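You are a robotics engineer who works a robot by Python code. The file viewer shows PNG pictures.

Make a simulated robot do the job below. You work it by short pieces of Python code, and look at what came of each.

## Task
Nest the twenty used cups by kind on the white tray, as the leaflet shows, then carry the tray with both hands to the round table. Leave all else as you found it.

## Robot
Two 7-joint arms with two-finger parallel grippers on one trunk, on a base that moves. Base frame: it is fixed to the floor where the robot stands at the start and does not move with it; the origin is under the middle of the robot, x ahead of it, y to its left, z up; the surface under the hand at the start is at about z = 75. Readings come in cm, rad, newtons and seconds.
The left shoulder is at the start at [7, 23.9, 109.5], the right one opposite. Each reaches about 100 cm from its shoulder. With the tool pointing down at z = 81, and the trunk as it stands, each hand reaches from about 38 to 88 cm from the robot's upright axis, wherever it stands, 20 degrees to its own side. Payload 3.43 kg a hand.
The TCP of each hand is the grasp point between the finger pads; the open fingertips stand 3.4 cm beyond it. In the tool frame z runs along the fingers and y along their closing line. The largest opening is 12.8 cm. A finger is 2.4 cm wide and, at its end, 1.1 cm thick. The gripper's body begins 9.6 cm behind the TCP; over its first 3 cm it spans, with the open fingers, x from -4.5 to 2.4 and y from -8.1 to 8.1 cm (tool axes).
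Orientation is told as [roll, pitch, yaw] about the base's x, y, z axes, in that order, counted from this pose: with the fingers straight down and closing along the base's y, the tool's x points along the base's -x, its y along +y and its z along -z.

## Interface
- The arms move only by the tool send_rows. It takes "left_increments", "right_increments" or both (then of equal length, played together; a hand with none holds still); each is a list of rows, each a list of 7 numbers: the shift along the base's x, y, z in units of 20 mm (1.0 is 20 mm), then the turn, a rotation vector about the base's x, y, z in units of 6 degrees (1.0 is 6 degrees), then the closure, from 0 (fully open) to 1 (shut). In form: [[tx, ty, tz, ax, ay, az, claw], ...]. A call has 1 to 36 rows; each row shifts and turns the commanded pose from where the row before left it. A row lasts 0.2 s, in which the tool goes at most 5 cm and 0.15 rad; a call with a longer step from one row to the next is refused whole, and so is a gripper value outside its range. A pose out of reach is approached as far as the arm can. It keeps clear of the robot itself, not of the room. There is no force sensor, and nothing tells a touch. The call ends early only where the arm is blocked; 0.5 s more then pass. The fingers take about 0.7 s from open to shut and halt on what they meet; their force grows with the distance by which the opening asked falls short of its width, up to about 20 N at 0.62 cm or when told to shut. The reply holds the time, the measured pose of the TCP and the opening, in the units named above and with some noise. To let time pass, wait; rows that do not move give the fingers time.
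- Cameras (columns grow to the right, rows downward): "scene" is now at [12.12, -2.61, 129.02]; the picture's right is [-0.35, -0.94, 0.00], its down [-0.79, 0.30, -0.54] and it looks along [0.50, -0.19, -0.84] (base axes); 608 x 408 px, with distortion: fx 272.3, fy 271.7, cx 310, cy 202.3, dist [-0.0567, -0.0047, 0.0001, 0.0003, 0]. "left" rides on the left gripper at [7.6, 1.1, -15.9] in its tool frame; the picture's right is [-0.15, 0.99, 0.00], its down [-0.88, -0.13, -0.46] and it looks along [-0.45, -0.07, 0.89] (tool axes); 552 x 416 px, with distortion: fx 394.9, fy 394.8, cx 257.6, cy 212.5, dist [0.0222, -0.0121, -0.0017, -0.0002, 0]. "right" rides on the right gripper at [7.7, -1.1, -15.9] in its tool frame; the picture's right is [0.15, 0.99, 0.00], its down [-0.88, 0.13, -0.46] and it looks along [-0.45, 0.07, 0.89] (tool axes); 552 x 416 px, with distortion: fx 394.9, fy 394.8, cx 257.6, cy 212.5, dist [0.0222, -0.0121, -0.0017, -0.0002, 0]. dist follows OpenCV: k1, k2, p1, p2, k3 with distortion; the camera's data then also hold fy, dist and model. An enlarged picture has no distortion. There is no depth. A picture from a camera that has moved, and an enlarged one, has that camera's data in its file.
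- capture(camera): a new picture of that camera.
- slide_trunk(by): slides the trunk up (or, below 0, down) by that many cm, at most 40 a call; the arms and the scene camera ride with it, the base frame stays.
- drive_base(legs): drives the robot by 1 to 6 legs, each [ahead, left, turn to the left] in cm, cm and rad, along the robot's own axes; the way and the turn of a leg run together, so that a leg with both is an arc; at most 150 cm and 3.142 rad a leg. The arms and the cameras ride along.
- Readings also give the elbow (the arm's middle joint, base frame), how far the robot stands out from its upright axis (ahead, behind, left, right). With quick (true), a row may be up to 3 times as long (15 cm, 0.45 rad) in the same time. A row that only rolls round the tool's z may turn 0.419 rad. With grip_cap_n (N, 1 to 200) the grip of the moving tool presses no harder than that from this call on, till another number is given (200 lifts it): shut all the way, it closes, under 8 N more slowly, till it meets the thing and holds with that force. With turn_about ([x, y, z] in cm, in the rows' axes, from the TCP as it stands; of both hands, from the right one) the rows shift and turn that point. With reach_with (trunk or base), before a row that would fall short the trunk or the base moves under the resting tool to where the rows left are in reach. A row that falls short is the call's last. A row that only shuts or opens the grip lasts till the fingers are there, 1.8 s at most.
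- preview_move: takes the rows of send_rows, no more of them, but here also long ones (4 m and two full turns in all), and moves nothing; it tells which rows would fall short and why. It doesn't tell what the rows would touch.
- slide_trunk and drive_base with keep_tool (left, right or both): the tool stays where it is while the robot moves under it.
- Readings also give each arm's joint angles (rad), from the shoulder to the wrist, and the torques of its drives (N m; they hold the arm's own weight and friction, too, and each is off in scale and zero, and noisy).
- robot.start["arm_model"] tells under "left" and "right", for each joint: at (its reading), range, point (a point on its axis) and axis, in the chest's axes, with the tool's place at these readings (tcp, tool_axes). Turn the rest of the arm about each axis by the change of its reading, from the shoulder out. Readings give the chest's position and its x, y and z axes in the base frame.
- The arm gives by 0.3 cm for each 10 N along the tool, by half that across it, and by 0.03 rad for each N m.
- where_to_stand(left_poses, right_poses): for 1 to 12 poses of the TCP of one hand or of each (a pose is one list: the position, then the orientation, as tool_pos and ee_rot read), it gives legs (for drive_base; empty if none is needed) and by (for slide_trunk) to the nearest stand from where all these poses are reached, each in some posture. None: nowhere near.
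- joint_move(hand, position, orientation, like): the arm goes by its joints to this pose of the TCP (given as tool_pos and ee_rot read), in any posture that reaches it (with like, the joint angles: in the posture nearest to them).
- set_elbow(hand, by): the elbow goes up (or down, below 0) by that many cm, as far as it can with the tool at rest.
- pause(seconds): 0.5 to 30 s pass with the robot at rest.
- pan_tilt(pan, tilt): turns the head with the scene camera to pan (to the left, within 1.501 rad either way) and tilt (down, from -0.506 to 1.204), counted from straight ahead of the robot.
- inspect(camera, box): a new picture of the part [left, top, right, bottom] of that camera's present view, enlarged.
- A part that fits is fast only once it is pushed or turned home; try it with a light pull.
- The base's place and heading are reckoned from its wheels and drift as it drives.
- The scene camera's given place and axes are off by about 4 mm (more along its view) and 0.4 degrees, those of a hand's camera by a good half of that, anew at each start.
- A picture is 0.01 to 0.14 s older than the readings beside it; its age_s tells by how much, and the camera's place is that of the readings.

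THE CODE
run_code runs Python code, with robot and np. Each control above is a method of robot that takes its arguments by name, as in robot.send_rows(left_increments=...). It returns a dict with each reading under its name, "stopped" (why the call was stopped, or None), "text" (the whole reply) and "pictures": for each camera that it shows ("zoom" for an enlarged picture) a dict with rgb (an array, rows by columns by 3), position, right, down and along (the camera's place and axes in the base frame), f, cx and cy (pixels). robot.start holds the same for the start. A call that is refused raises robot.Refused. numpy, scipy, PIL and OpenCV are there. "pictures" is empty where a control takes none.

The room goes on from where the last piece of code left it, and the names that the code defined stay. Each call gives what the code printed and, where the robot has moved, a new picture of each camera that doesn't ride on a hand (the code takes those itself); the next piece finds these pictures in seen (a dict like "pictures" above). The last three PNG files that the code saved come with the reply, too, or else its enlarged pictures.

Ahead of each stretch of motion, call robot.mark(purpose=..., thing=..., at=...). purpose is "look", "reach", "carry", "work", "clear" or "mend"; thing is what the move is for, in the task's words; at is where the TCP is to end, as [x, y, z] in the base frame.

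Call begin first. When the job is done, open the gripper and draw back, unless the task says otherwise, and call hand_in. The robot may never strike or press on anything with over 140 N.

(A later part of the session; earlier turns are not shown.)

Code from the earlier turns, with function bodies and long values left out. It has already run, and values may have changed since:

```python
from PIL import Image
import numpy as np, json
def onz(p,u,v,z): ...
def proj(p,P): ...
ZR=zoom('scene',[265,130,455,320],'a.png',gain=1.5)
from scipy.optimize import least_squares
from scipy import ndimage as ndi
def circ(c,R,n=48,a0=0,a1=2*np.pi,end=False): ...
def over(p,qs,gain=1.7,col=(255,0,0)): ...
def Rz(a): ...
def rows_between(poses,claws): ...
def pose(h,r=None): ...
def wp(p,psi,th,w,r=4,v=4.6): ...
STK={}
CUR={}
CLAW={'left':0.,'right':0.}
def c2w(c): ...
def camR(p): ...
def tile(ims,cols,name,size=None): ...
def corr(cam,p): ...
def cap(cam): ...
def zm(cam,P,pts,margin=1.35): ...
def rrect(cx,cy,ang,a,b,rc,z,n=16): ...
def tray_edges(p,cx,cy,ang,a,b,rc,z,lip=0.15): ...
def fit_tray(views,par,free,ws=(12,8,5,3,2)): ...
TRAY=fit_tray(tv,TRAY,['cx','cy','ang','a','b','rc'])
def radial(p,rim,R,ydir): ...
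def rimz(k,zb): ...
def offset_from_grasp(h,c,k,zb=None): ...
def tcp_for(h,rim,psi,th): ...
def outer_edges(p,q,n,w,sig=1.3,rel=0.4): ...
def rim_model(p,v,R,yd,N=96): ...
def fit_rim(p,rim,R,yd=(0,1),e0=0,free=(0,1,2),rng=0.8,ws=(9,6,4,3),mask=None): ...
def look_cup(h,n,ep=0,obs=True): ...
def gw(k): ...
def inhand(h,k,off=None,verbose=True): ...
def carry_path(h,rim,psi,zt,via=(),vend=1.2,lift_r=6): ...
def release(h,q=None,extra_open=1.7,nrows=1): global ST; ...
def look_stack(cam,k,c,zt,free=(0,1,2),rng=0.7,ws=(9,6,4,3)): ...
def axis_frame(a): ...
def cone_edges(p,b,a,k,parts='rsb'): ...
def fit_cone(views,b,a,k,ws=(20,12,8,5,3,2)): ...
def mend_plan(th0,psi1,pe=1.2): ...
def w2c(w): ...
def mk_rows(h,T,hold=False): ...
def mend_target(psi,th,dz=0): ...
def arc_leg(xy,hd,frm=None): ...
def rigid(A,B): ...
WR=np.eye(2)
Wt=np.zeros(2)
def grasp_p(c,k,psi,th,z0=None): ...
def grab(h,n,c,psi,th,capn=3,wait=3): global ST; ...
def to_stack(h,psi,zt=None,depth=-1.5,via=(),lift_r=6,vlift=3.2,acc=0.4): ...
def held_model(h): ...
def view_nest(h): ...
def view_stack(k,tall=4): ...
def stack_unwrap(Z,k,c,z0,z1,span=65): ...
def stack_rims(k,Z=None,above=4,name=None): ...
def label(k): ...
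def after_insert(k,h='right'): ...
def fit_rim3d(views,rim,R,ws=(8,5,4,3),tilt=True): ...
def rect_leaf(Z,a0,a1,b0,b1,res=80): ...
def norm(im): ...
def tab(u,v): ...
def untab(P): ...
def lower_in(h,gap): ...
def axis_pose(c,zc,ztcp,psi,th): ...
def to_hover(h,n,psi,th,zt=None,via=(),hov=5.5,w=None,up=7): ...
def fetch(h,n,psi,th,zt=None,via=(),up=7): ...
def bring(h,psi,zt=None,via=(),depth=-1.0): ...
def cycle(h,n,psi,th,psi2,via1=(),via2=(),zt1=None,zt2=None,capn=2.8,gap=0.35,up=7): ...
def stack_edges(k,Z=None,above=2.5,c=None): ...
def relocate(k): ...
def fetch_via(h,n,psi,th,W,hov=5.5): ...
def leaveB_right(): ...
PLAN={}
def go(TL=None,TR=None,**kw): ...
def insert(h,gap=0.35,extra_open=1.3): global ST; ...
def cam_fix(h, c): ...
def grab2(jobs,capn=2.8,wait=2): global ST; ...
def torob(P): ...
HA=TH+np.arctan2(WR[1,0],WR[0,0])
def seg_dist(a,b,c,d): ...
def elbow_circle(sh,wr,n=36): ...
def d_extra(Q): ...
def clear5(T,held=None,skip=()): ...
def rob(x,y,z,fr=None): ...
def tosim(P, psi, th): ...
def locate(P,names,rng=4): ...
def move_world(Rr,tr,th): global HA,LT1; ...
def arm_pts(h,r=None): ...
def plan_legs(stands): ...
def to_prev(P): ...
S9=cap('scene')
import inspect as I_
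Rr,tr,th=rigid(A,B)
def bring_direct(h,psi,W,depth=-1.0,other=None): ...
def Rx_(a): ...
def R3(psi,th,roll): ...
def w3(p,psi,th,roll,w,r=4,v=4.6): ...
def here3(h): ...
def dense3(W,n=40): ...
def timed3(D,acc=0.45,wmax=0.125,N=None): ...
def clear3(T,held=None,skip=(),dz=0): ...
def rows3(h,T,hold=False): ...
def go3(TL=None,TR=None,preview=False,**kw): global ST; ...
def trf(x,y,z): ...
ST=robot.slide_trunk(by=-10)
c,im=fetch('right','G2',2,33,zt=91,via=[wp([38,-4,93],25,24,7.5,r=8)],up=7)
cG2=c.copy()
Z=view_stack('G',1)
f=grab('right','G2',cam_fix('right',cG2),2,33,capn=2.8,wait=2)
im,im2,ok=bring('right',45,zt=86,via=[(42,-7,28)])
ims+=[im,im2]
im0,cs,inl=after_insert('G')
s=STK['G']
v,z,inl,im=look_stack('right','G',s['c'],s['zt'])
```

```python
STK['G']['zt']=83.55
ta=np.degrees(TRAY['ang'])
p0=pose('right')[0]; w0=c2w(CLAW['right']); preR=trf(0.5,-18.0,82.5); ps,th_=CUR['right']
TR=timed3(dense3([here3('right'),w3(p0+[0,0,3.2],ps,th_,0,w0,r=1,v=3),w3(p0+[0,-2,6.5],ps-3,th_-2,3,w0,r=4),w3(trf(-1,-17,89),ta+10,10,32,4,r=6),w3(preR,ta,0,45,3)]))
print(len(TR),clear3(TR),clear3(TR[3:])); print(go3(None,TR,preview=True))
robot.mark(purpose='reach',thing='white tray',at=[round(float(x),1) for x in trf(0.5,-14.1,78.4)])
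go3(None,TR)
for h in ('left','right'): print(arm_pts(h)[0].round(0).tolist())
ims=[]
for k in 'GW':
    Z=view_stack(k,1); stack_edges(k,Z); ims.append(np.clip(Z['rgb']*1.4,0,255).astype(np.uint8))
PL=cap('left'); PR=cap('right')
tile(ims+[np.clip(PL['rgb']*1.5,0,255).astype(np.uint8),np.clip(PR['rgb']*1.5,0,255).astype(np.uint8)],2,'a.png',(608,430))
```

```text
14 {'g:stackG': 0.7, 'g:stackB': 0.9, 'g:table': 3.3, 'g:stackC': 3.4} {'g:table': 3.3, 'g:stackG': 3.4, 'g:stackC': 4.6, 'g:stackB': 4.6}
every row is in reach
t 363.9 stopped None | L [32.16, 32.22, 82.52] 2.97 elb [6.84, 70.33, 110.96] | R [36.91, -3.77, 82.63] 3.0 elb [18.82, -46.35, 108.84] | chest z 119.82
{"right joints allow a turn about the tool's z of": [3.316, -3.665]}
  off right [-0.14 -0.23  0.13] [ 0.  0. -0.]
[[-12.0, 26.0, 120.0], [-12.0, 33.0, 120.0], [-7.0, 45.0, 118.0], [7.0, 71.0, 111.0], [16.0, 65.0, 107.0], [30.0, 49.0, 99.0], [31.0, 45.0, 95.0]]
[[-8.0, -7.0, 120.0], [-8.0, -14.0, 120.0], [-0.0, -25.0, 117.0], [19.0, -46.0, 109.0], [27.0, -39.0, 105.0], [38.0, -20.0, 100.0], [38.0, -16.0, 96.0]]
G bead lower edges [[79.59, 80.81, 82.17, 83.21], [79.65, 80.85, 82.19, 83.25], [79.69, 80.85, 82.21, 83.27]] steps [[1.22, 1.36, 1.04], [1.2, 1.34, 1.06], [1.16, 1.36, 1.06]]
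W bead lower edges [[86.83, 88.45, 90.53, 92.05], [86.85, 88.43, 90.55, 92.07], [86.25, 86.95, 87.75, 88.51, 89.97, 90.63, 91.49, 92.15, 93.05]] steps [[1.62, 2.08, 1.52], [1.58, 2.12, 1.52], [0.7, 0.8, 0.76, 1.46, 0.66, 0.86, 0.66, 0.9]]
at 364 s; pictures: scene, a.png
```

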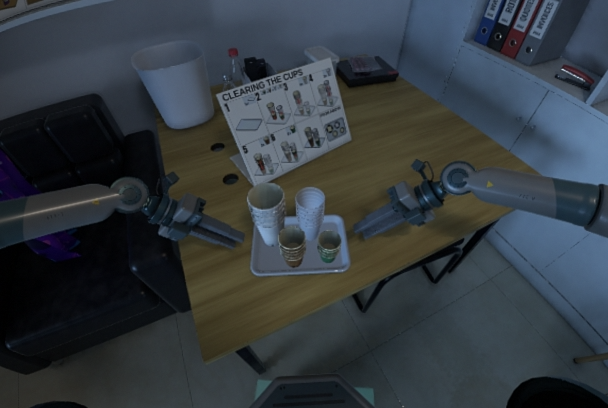

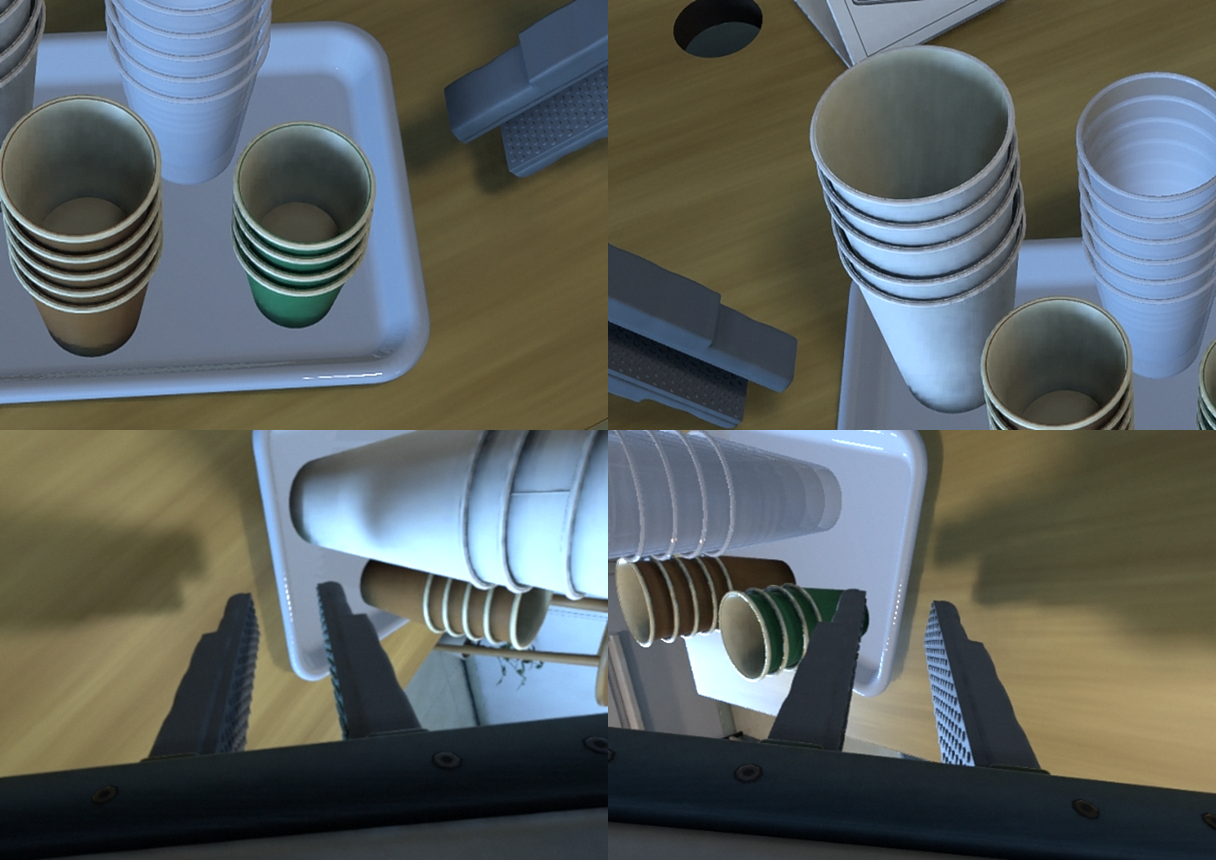

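```python
ims=[]; HV={}
for h,sg in (('left',1),('right',-1)):
    P=cap(h); pts=np.array([trf(x,sg*y,z) for x in (-9.5,2) for y in (10,13.2) for z in (75,77.2)])
    Z=zm(h,P,pts,1.05); HV[h]=(P,Z)
    im=np.clip(Z['rgb']*1.6,0,255).astype(np.uint8); Z2=dict(Z); Z2['rgb']=im
    ims.append(im); ims.append(over(Z,tray_edges(Z,**TRAY)[0],1.6))
tile(ims,2,'a.png',(736,555))
```

```text
at 364 s; pictures: a.png
```

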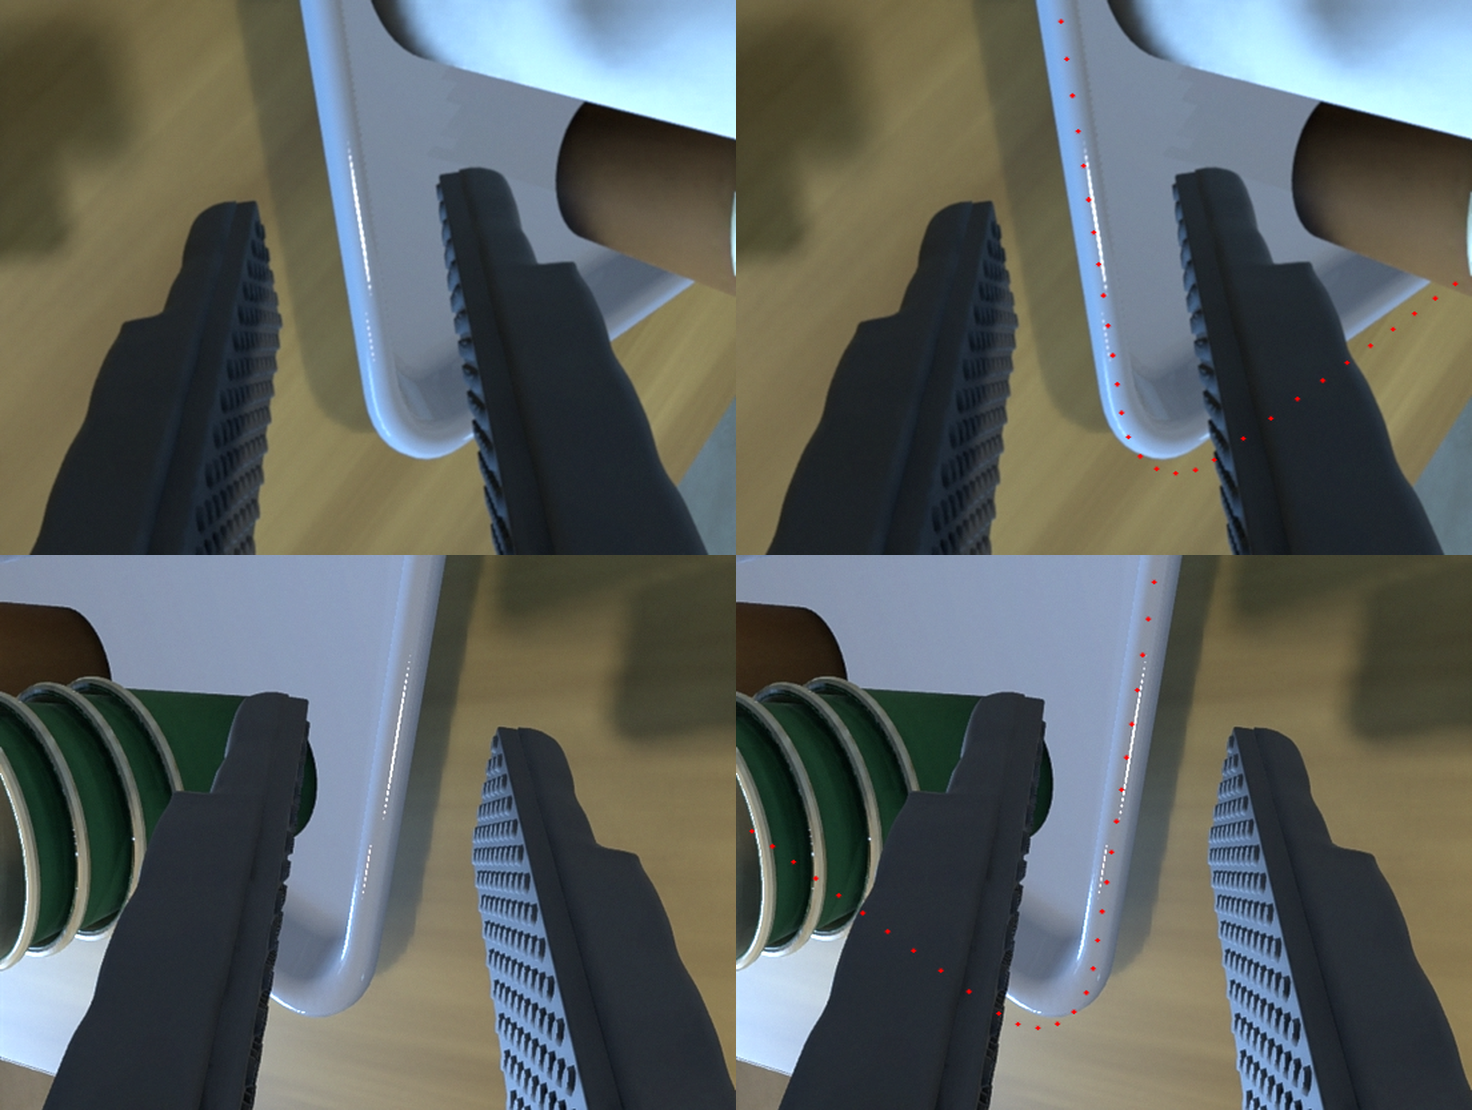

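```python
import matplotlib
```

```text
Traceback (most recent call last):
  File "code128", line 1, in <module>
    import matplotlib
ModuleNotFoundError: No module named 'matplotlib'
at 364 s; pictures: none, as the robot has not moved
```

```python
PS=cap('scene'); ims=[]; ZS={}
for nm,(x,y) in dict(FL=(-7.5,11),FR=(-7.5,-11),BR=(7.5,-11)).items():
    pts=np.array([trf(x+dx,y+dy,76.5) for dx in (-3,3) for dy in (-3,3)])
    Z=zm('scene',PS,pts,1.1); ZS[nm]=Z; ims.append(np.clip(Z['rgb']*1.6,0,255).astype(np.uint8))
for h,sg in (('left',1),('right',-1)):
    P=HV[h][0]; pts=np.array([trf(x,sg*y,z) for x in (-9.5,-5) for y in (9.5,13.2) for z in (75,77.2)])
    Z=zm(h,P,pts,1.05); ZS[h]=Z; ims.append(np.clip(Z['rgb']*1.6,0,255).astype(np.uint8))
P=HV['right'][0]; pts=np.array([trf(x,y,z) for x in (-9.5,-4) for y in (9.5,13.2) for z in (75,77.2)]); Z=zm('right',P,pts,1.2); ZS['far']=Z; ims.append(np.clip(Z['rgb']*1.2,0,255).astype(np.uint8))
tile(ims,3,'a.png',(608,430))
```

```text
at 364 s; pictures: a.png
```

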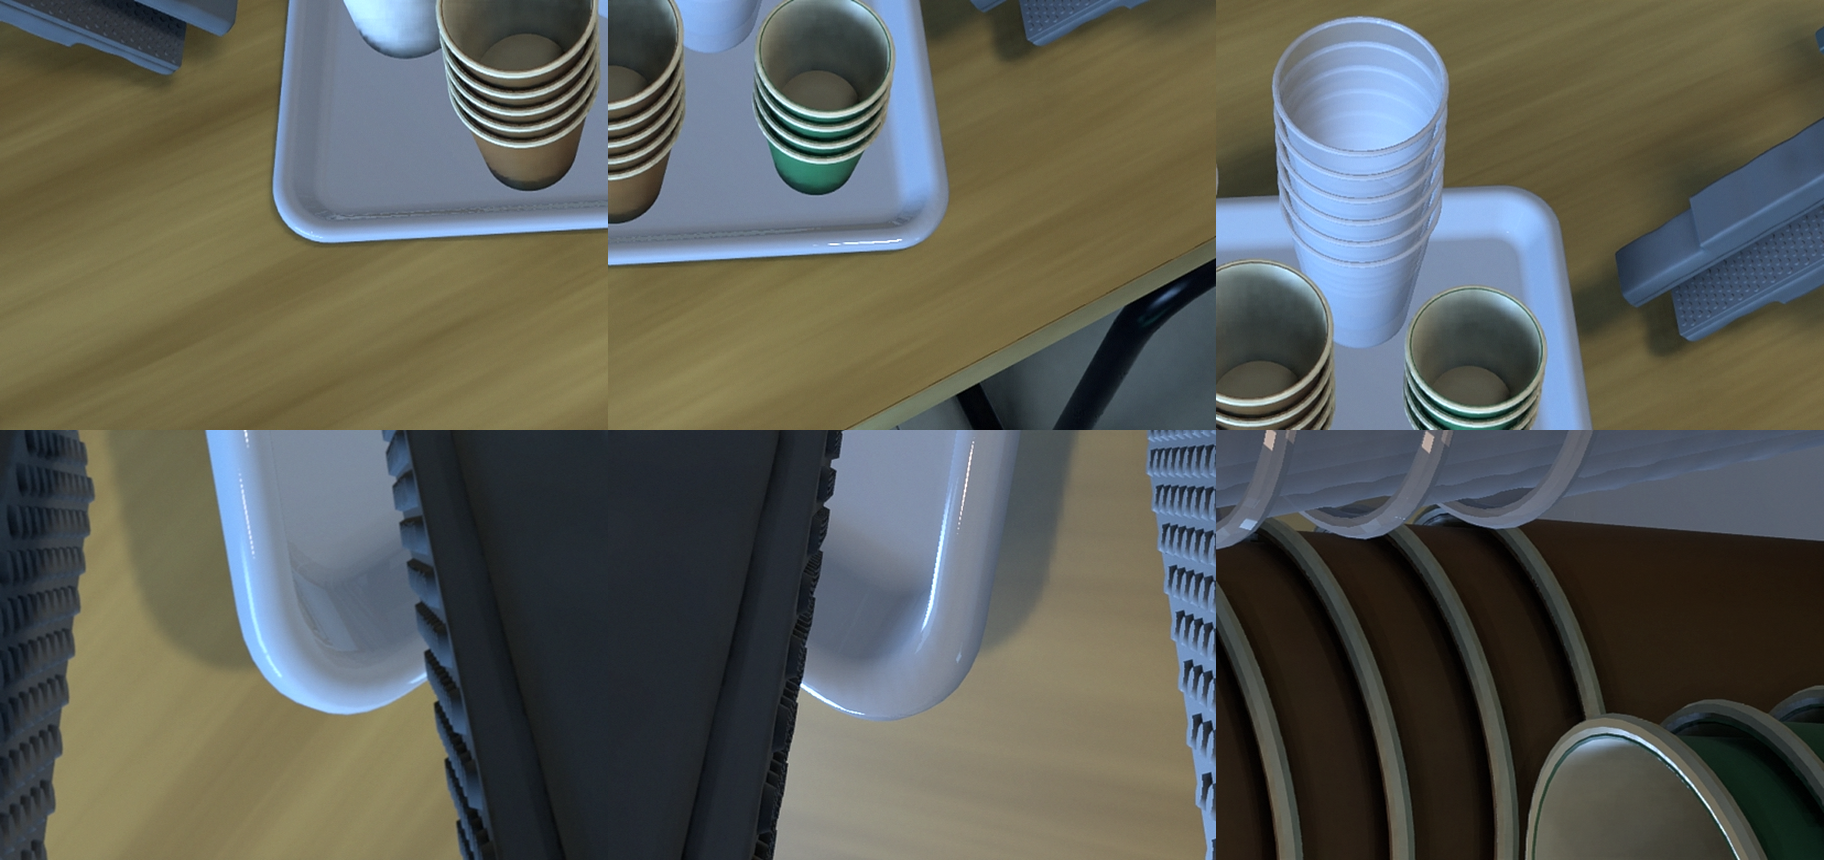

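```python
ZT=zm('scene',PS,rrect(**TRAY),1.15)
def samp(Z,P):
    q=proj(Z,P); return np.stack([ndi.map_coordinates(Z['rgb'][:,:,c].astype(float),[q[:,1],q[:,0]],order=1,mode='nearest') for c in range(3)],1)
def totray(p): return np.r_[Rz(-TRAY['ang'])[:2,:2]@(np.array(p[:2])-[TRAY['cx'],TRAY['cy']]),p[2]]
ims=[]
for h,sg in (('left',1),('right',-1)):
    Z=HV[h][1]; print(h,'cam',totray(Z['position']).round(2),'tcp',totray(pose(h)[0]).round(2))
    s=np.arange(-1.6,1.6,0.02); prof=[]
    for x in np.linspace(-2,1.5,15):
        P=np.array([trf(x,sg*(12.3+t*0.7071),76.6-t*0.7071) for t in s]); prof.append(samp(Z,P))
    pr=np.mean(prof,0); br=pr[:,2]-pr[:,0]; d=ndi.gaussian_filter1d(br,1.5,order=1); i=np.argmin(d)
    print('  outer edge t',s[i].round(2)); print('  ',[(round(a,1),int(b)) for a,b in zip(s[::5],pr.mean(1)[::5])])
    ims.append(np.clip(np.array(prof)*1.8,0,255).astype(np.uint8))
for sg in (1,-1):
    s=np.arange(9.5,13.7,0.02); prof=[samp(ZT,np.array([trf(x,sg*t,76.6) for t in s])) for x in np.linspace(-5.5,-1.5,15)]
    pr=np.mean(prof,0); br=pr[:,2]-pr[:,0]; d=ndi.gaussian_filter1d(br,1.5,order=1); print('scene',sg,'edge',s[np.argmin(d)].round(2),[(round(a,1),int(b)) for a,b in zip(s[::10],pr.mean(1)[::10])])
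    ims.append(np.clip(np.array(prof)*1.8,0,255).astype(np.uint8))
print(totray(ZT['position']))
tile(ims,2,'a.png',(640,150))
for lip in (0.2,0.35,0.5):
    par=dict(TRAY,lip=lip,z=76.8); t3=fit_tray([ZT,HV['left'][1],HV['right'][1],HV['left'][0],HV['right'][0]],par,['cx','cy','ang','a','b','z','rc'],ws=(16,10,6,4,3))
```

```text
left cam [ 7.19 28.93 94.43] tcp [-0.63 18.08 82.52]
  outer edge t 0.64
   [(np.float64(-1.6), 80), (np.float64(-1.5), 86), (np.float64(-1.4), 86), (np.float64(-1.3), 86), (np.float64(-1.2), 86), (np.float64(-1.1), 86), (np.float64(-1.0), 86), (np.float64(-0.9), 86), (np.float64(-0.8), 86), (np.float64(-0.7), 86), (np.float64(-0.6), 86), (np.float64(-0.5), 86), (np.float64(-0.4), 86), (np.float64(-0.3), 86), (np.float64(-0.2), 84), (np.float64(-0.1), 78), (np.float64(0.0), 85), (np.float64(0.1), 126), (np.float64(0.2), 102), (np.float64(0.3), 110), (np.float64(0.4), 113), (np.float64(0.5), 112), (np.float64(0.6), 102), (np.float64(0.7), 51), (np.float64(0.8), 51), (np.float64(0.9), 51), (np.float64(1.0), 51), (np.float64(1.1), 51), (np.float64(1.2), 51), (np.float64(1.3), 51), (np.float64(1.4), 52), (np.float64(1.5), 52)]
right cam [  8.07 -28.7   94.79] tcp [  0.33 -18.21  82.63]
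  outer edge t 0.66
   [(np.float64(-1.6), 71), (np.float64(-1.5), 81), (np.float64(-1.4), 86), (np.float64(-1.3), 94), (np.float64(-1.2), 100), (np.float64(-1.1), 100), (np.float64(-1.0), 100), (np.float64(-0.9), 100), (np.float64(-0.8), 100), (np.float64(-0.7), 101), (np.float64(-0.6), 101), (np.float64(-0.5), 101), (np.float64(-0.4), 101), (np.float64(-0.3), 103), (np.float64(-0.2), 104), (np.float64(-0.1), 110), (np.float64(0.0), 103), (np.float64(0.1), 94), (np.float64(0.2), 90), (np.float64(0.3), 107), (np.float64(0.4), 86), (np.float64(0.5), 76), (np.float64(0.6), 68), (np.float64(0.7), 40), (np.float64(0.8), 41), (np.float64(0.9), 41), (np.float64(1.0), 41), (np.float64(1.1), 41), (np.float64(1.2), 42), (np.float64(1.3), 45), (np.float64(1.4), 59), (np.float64(1.5), 63)]
scene 1 edge 12.82 [(np.float64(9.5), 82), (np.float64(9.7), 82), (np.float64(9.9), 82), (np.float64(10.1), 81), (np.float64(10.3), 81), (np.float64(10.5), 79), (np.float64(10.7), 79), (np.float64(10.9), 77), (np.float64(11.1), 73), (np.float64(11.3), 73), (np.float64(11.5), 73), (np.float64(11.7), 74), (np.float64(11.9), 75), (np.float64(12.1), 79), (np.float64(12.3), 79), (np.float64(12.5), 91), (np.float64(12.7), 104), (np.float64(12.9), 47), (np.float64(13.1), 57), (np.float64(13.3), 58), (np.float64(13.5), 57)]
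scene -1 edge 12.8 [(np.float64(9.5), 62), (np.float64(9.7), 69), (np.float64(9.9), 66), (np.float64(10.1), 75), (np.float64(10.3), 82), (np.float64(10.5), 87), (np.float64(10.7), 99), (np.float64(10.9), 110), (np.float64(11.1), 112), (np.float64(11.3), 112), (np.float64(11.5), 113), (np.float64(11.7), 113), (np.float64(11.9), 113), (np.float64(12.1), 109), (np.float64(12.3), 97), (np.float64(12.5), 84), (np.float64(12.7), 79), (np.float64(12.9), 56), (np.float64(13.1), 55), (np.float64(13.3), 56), (np.float64(13.5), 56)]
[-38.65  -0.52 139.86]
Traceback (most recent call last):
  File "code14", line 25, in find_edges
    m=gnorm(p,Q,np.broadcast_to(n[:,None,:],Q.shape),lab,sig)
  File "code14", line 18, in gnorm
    g=samp(gx,q)*n[...,0:1]+samp(gy,q)*n[...,1:2]
      ~~~~^^^^^^
  File "code130", line 3, in samp
    q=proj(Z,P); return np.stack([ndi.map_coordinates(Z['rgb'][:,:,c].astype(float),[q[:,1],q[:,0]],order=1,mode='nearest') for c in range(3)],1)
  File "code4", line 14, in proj
    P=np.atleast_2d(np.array(P,float))-np.array(p['position'])
                                                ~^^^^^^^^^^^^
IndexError: only integers, slices (`:`), ellipsis (`...`), numpy.newaxis (`None`) and integer or boolean arrays are valid indices
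at 364 s; pictures: a.png
```

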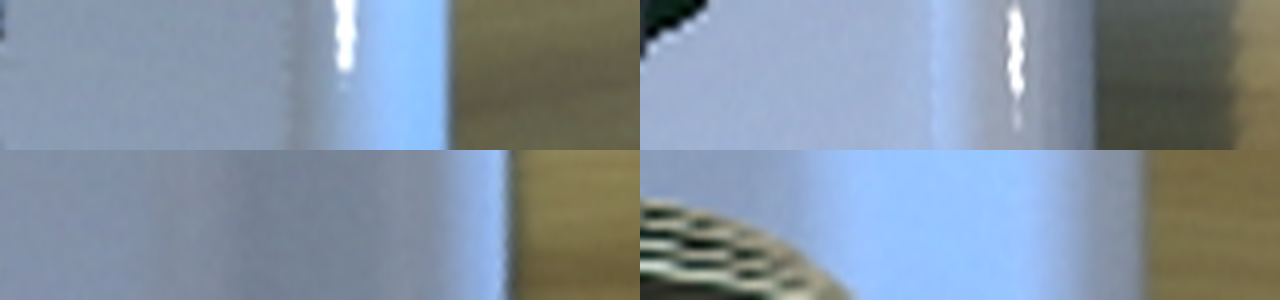

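```python
import linecache
samp3=samp
src=''.join(linecache.getlines('code14')); i=src.find('def samp'); txt=src[i:src.find('\ndef ',i+5)]; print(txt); exec(txt)
for lip in (0.3,0.4,0.5):
    par=dict(TRAY,lip=lip,z=76.75); t3=fit_tray([ZT,HV['left'][1],HV['right'][1]],par,['cx','cy','ang','a','b','z','rc'],ws=(16,10,6,4,3))
RL,tL=Rr.copy(),tr.copy()
def conv(p,R2,t2):
    q=dict(p); M=np.eye(3); M[:2,:2]=R2; q['position']=M@np.array(p['position'])+np.r_[t2,0]
    for k in ('right','down','along'): q[k]=M@np.array(p[k])
    return q
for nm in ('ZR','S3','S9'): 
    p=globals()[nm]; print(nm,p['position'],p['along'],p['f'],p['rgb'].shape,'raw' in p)
tile([np.clip(globals()[nm]['rgb']*1.7,0,255).astype(np.uint8) for nm in ('ZR','S3','S9')],3,'a.png',(608,408))
```

```text
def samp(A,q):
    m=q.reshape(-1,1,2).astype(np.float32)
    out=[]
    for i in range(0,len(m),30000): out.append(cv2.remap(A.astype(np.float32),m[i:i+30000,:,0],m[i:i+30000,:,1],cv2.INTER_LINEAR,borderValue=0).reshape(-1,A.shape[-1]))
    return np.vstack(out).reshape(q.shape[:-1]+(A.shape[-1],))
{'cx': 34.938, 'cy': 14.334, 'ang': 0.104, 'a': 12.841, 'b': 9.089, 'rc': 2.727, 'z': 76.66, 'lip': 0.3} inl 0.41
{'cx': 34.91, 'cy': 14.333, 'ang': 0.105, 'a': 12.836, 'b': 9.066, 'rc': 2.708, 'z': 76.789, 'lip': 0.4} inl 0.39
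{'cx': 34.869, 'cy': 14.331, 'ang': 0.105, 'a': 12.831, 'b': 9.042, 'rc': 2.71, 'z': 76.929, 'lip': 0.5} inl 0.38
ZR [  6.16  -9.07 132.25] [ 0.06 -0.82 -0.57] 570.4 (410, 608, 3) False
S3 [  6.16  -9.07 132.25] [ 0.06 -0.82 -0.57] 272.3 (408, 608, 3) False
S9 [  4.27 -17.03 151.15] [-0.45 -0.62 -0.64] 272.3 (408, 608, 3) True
at 364 s; pictures: a.png
```

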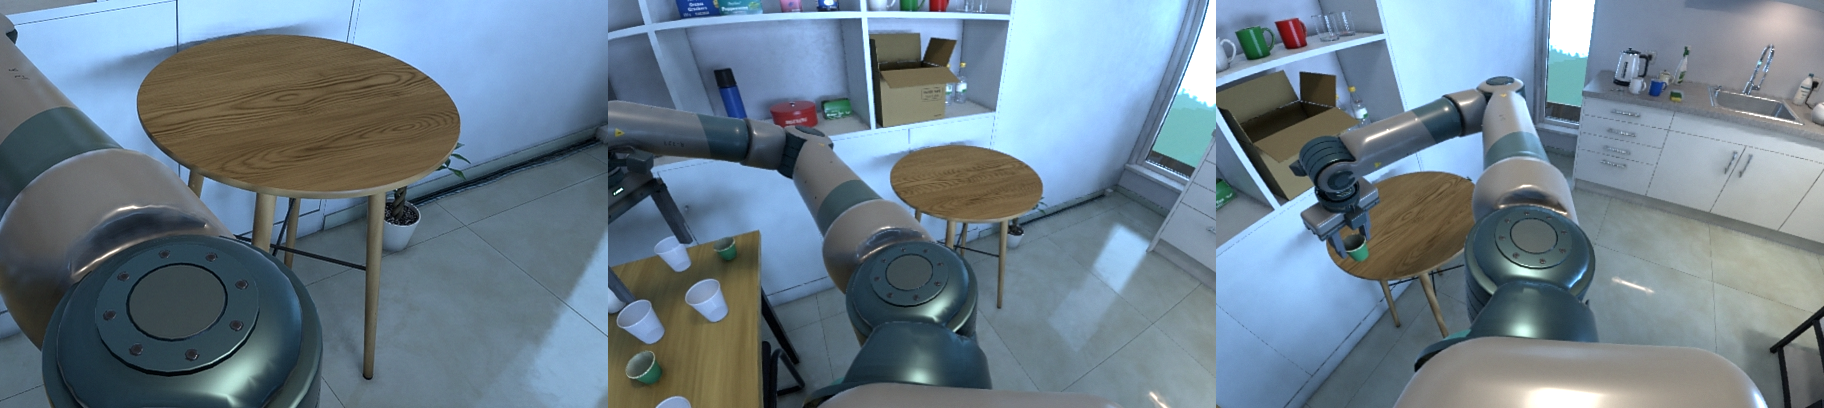

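```python
ZRc=conv(corr('scene',ZR),WR,Wt); S9c=conv(S9,RL,tL)
def big(p,box,s=3,g=1.8):
    im=np.clip(p['rgb'][box[1]:box[3],box[0]:box[2]]*g,0,255).astype(np.uint8); return np.array(Image.fromarray(im).resize((im.shape[1]*s,im.shape[0]*s),Image.LANCZOS))
PL=cap('left'); ZL=corr('left',robot.inspect(camera='left',box=[392,140,551,300])['pictures']['zoom'])
print(ZL['rgb'].shape)
Image.fromarray(big(S9c,(100,160,280,350),5)).save('a.png'); Image.fromarray(big(ZRc,(120,20,480,390),3)).save('b.png'); Image.fromarray(big(ZL,(0,0,ZL['rgb'].shape[1],ZL['rgb'].shape[0]),2,1.3)).save('c.png')
```

```text
(417, 552, 3)
at 364 s; pictures: a.png, b.png, c.png
```

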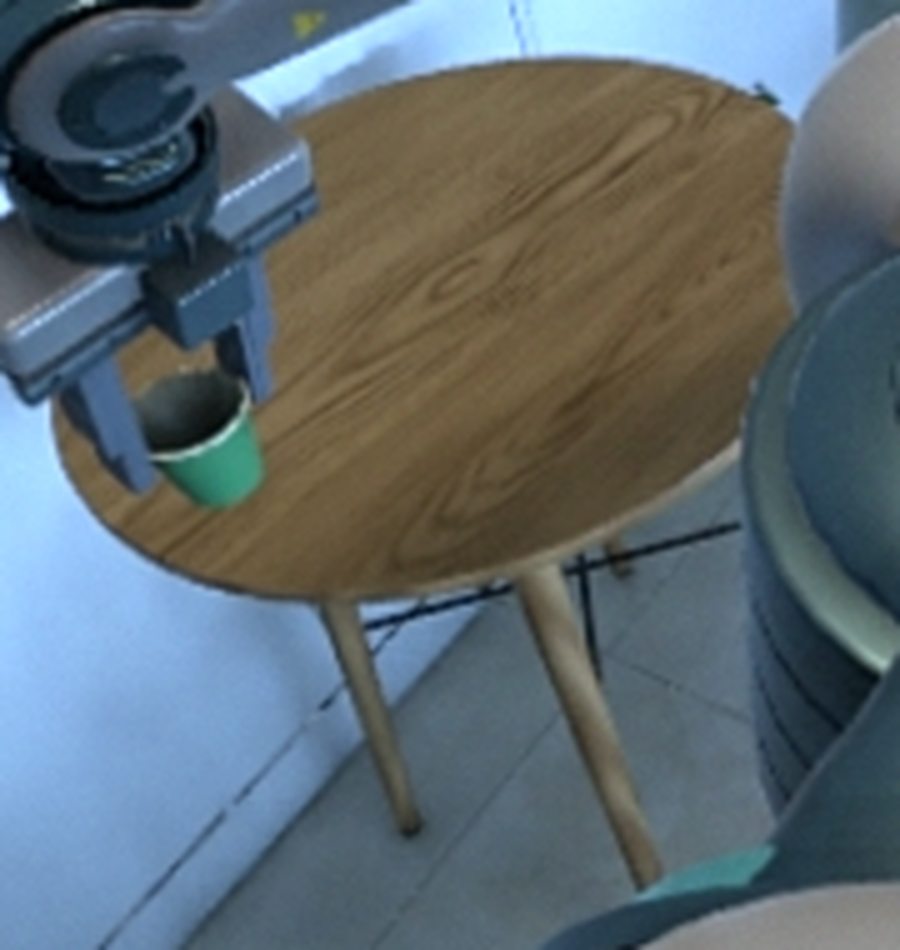

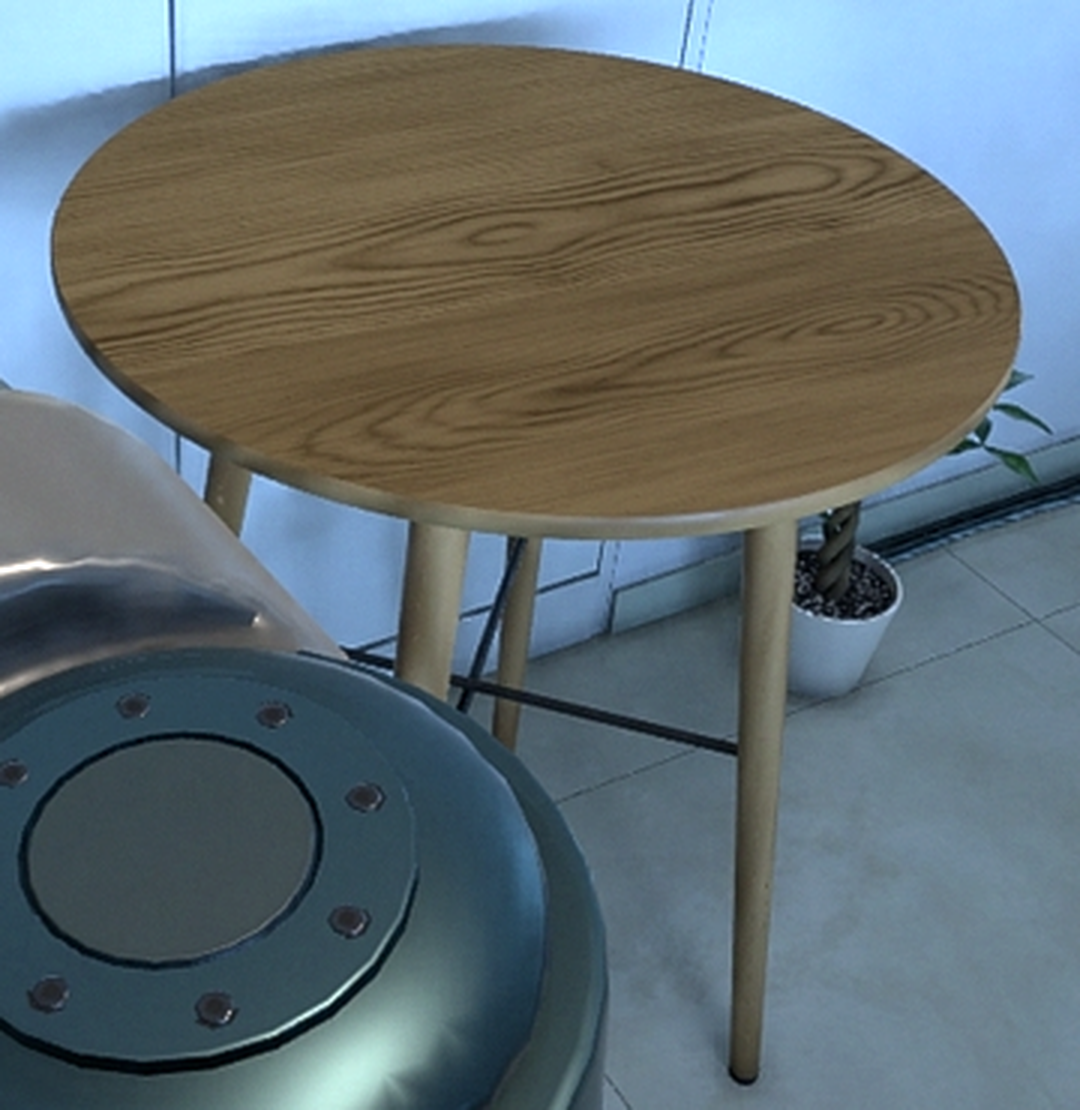

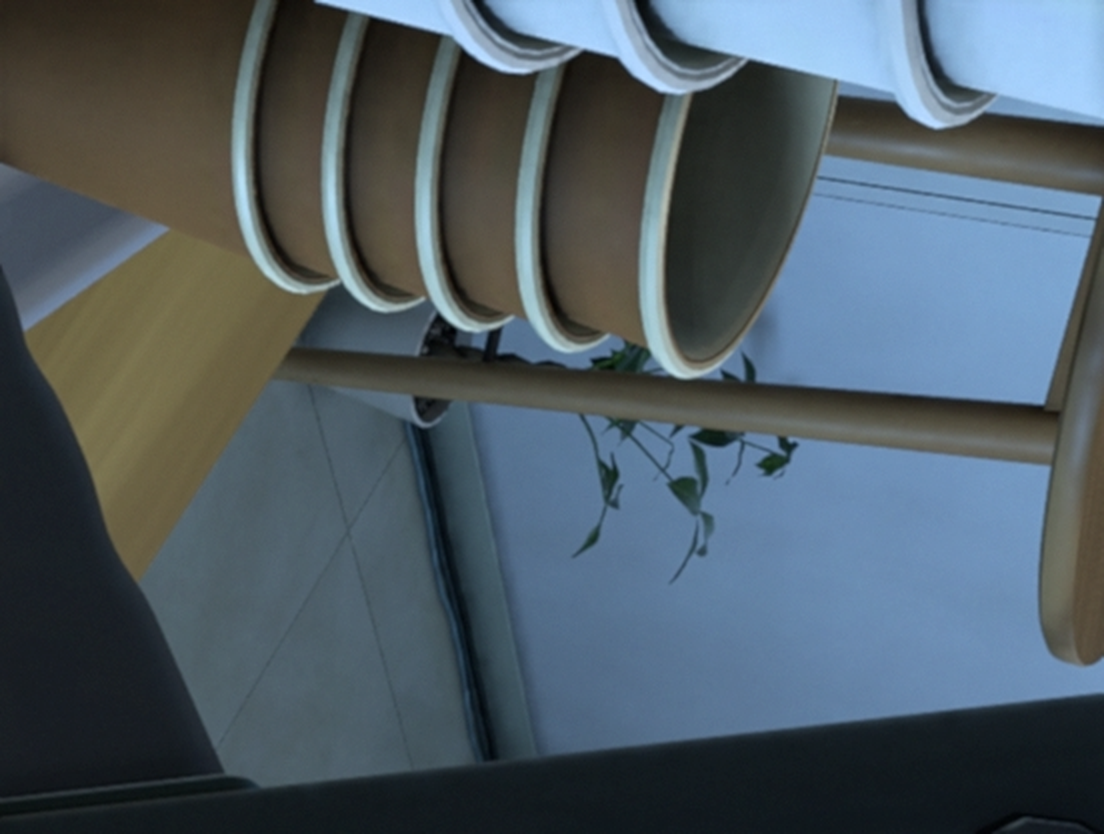

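```python
a=np.array([(330,108),(420,76),(520,60),(600,58),(700,74),(780,113),(460,580),(600,523),(735,440),(110,522),(55,430)])/5+[100,160]-0.4
b=np.array([(54,240),(100,150),(175,98),(300,58),(450,44),(600,55),(750,88),(870,140),(970,212),(1016,295),(980,405),(900,462),(780,501),(620,518),(450,503),(300,468),(150,395)])/3+[120,20]-0.33
c_=np.array([(1078,560),(1085,640),(1095,420)])/2-0.25
def resid(v,views):
    out=[]
    for p,q in views:
        E=proj(p,circ([v[0],v[1],v[2]],v[3],720))
        for u in q:
            i=np.argmin(np.linalg.norm(E-u,axis=1)); t=E[(i+1)%720]-E[i-1]; n=np.array([t[1],-t[0]])/np.linalg.norm(t); out.append((u-E[i])@n*272/p['f'])
    return np.array(out)
c0=WR@np.array([-8,-125])+Wt
for views in ([(S9c,a),(ZRc,b)],[(S9c,a),(ZRc,b),(ZL,c_)]):
    s_=least_squares(resid,[*c0,72,34],args=(views,)); print(s_.x.round(1),np.abs(s_.fun).max().round(2),s_.fun[-3:].round(2))
RT=s_.x.copy()
f1=onz(ZRc,743/3+120,1080/3+20,0); f2=onz(S9c,408/5+100,832/5+160,0); f3=onz(S9c,622/5+100,572/5+160,0)
print(f1,f2,f3,'centre of diagonal',(f1+f2)/2)
print('table frame',untab(RT[:2]) if True else '',ST['robot x, y, heading'],HA)
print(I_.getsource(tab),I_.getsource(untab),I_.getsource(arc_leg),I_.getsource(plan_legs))
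```

```text
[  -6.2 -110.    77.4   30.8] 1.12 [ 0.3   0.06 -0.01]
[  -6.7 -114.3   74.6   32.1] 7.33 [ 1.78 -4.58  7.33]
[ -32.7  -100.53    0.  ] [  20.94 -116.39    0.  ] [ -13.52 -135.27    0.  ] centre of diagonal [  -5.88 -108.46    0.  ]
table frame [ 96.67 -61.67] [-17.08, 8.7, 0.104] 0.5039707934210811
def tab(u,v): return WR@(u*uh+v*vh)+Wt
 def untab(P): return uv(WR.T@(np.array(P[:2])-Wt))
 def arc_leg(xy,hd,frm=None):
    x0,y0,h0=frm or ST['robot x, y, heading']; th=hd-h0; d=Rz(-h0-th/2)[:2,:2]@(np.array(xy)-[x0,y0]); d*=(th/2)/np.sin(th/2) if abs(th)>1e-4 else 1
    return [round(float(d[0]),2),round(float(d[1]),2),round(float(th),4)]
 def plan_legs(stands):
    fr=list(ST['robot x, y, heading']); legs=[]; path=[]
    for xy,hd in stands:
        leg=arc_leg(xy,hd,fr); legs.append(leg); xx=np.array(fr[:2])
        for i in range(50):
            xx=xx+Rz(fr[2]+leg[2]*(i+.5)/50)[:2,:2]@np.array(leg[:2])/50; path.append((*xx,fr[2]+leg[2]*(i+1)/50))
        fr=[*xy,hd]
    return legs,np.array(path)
at 364 s; pictures: none, as the robot has not moved
```

```python
s_=least_squares(resid,[*c0,72,34],args=([(S9c,a),(ZRc,b)],)); RT=s_.x.copy()
print(resid(RT,[(ZL,c_)]),ZL['f'],ZL['position'])
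for u in c_:
    d=onz(ZL,*u,0)-ZL['position']; d/=np.linalg.norm(d[:2]); o=ZL['position'][:2]-RT[:2]; bq=o@d[:2]; disc=bq**2-(o@o-RT[3]**2)
    t=-bq-np.sqrt(max(disc,0)); print('ray meets rim at z',(ZL['position']+d*t).round(1),round(disc,1))
im1=over(ZL,proj(ZL,circ(RT[:3],RT[3],200)),1.3); im2=over(PL,proj(PL,circ(RT[:3],RT[3],200)),1.3)
tile([im1,im2],2,'a.png',(736,555))
```

```text
[3.15 0.69 2.53] 1032.5 [38.8  43.83 94.43]
ray meets rim at z [-20.9 -82.9  78.5] 333.8
ray meets rim at z [-28.5 -88.7  79. ] 79.7
ray meets rim at z [-11.3 -79.6  78.2] 690.0
at 364 s; pictures: a.png
```

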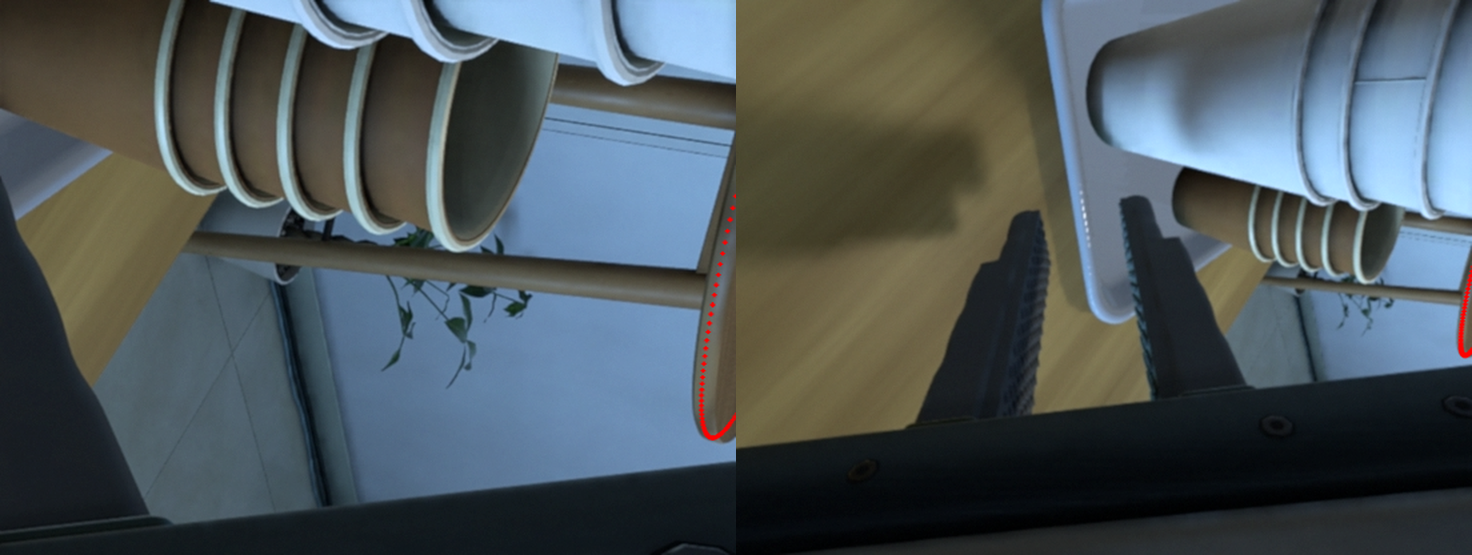

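```python
RT=np.array([-6.0,-109.0,78.3,30.5])
THG=38.0; CB=np.array([12.42,76.36]); XG={'left':-0.8,'right':0.8}; SG={'left':1,'right':-1}
def tray_tcp(h,d,n=-0.03,dx=0):
    t=np.radians(THG); u=np.array([-np.sin(t),-np.cos(t)]); nn=np.array([np.cos(t),-np.sin(t)])
    q=CB+u*(d-3.4)+nn*n; return trf(XG[h]+dx,SG[h]*q[0],q[1])
TT={}
for h in SG:
    ro=-SG[h]*THG
    TT[h]=timed3(dense3([here3(h),w3(tray_tcp(h,-2.2),ta,0,ro,1.6,r=1,v=1.6),w3(tray_tcp(h,-0.9),ta,0,ro,1.6,v=0.8)]))
    Tf=np.array([[*tray_tcp(h,d),ta,0,w,ro] for d,w in ((-0.9,1.6),(0.3,1.5),(0.58,1.0))])
    print(h,len(TT[h]),clear3(TT[h]),clear3(Tf),tray_tcp(h,0.58),TT[h][:,5].round(2))
rows={}
for h in SG:
    R=R3(ta,0,-SG[h]*THG); g=tray_tcp(h,0.58); f=np.r_[np.cos(TRAY['ang']),np.sin(TRAY['ang']),0]
    rows[h+'_increments']=rows_between([pose(h),(g,R),(g+[0,0,10],R),(g+[0,0,4]+8*f,R)],[1,1,1])
print(robot.preview_move(**rows)['text'])
```

```text
left 5 {'g:table': 1.0, 'g:stackW': 1.8, 'g:stackB': 7.3, 'g:stackC': 11.9} {'g:table': 0.0, 'g:stackW': 1.3, 'g:stackB': 6.8, 'g:stackC': 11.4} [32.41 28.28 78.6 ] [3.   2.63 1.99 1.63 1.6 ]
right 5 {'g:table': 1.0, 'g:stackG': 2.8, 'g:stackC': 6.0, 'g:stackB': 11.0} {'g:table': 0.0, 'g:stackG': 2.5, 'g:stackC': 5.4, 'g:stackB': 10.6} [36.95  0.34 78.6 ] [3.   2.62 1.98 1.63 1.6 ]
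every row is in reach
at 364 s; pictures: scene
```

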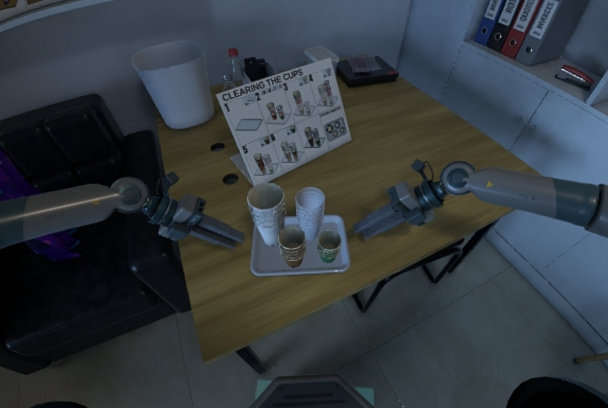

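```python
XG={'left':-1.3,'right':1.3}
for h in SG:
    ro=-SG[h]*THG
    TT[h]=timed3(dense3([here3(h),w3(tray_tcp(h,-2.2),ta,0,ro,1.6,r=1,v=1.6),w3(tray_tcp(h,-0.9),ta,0,ro,1.6,v=0.8)]),N=5); TT[h][1:,5]=1.6
    print(clear3(TT[h]),clear3(np.array([[*tray_tcp(h,d),ta,0,w,ro] for d,w in ((0.3,1.5),(0.58,1.0))])))
robot.mark(purpose='reach',thing='white tray',at=[round(float(x),1) for x in tray_tcp('right',0.58)])
go3(TT['left'],TT['right'])
def lip_view(h,d_show=0):
    sg=SG[h]; P=cap(h); t=np.radians(THG); nn=np.array([np.cos(t),-np.sin(t)])
    pts=np.array([trf(XG[h]+x,sg*(CB[0]+nn[0]*n),CB[1]+nn[1]*n) for x in (-3,4.5) for n in (-2.5,2.5)]); Z=zm(h,P,pts,1.0)
    s=np.arange(-1.4,1.4,0.01); out=[]
    for xs in (np.linspace(2.0,3.0,8),np.linspace(3.2,4.2,8)):
        pr=np.mean([samp3(Z,np.array([trf(XG[h]+x,sg*(CB[0]+nn[0]*n),CB[1]+nn[1]*n) for n in s])) for x in xs],0)
        d=ndi.gaussian_filter1d(pr[:,2]-pr[:,0],3,order=1); out.append(s[np.argmin(d)].round(2))
    p,R=pose(h); w=ST[h+'_width']
    tips=np.array([p+R@[x,sy*w/2,3.4] for sy in (-1,1) for x in np.linspace(-1.2,1.2,7)])
    lip=np.array([trf(XG[h]+x,sg*(CB[0]+nn[0]*n),CB[1]+nn[1]*n) for x in np.linspace(-6,5,23) for n in (-0.45,0.4)])
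    print(h,'lip outer edge n',out,'tcp',totray(p).round(2),'plan',totray(PLAN[h]).round(2),'w',w)
    return over(Z,proj(Z,np.vstack([tips,lip])),1.7),Z
ims=[lip_view(h)[0] for h in SG]
PS=cap('scene')
for h in SG:
    Z=zm('scene',PS,np.array([trf(XG[h]+x,SG[h]*y,77) for x in (-3,3) for y in (10,16)]),1.0); ims.append(np.clip(Z['rgb']*1.7,0,255).astype(np.uint8))
tile(ims,2,'a.png',(736,520))
```

```text
{'g:table': 1.0, 'g:stackW': 2.0, 'g:stackB': 7.2, 'g:stackC': 12.0} {'g:table': 0.0, 'g:stackW': 1.6, 'g:stackB': 6.7, 'g:stackC': 11.5}
{'g:table': 1.0, 'g:stackG': 3.2, 'g:stackC': 5.9, 'g:stackB': 11.1} {'g:table': 0.0, 'g:stackG': 2.9, 'g:stackC': 5.3, 'g:stackB': 10.7}
t 366.2 stopped None | L [31.95, 29.2, 79.52] 1.66 elb [10.85, 68.28, 110.88] | R [37.6, -0.48, 79.77] 1.7 elb [22.57, -43.05, 108.19] | chest z 119.82
{"left joints allow a turn about the tool's z of": [3.84, -2.793], "right joints allow a turn about the tool's z of": [2.269, -3.665]}
  off left [ 0.14  0.07 -0.25] [ 0.01 -0.   -0.  ]
  off right [0.06 0.04 0.  ] [-0.    0.01 -0.  ]
left lip outer edge n [np.float64(0.42), np.float64(0.42)] tcp [-1.16 15.1  79.52] plan [-1.3  15.04 79.77] w 1.66
right lip outer edge n [np.float64(0.39), np.float64(0.4)] tcp [  1.36 -15.01  79.77] plan [  1.3  -15.04  79.77] w 1.7
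at 366 s; pictures: scene, a.png
```

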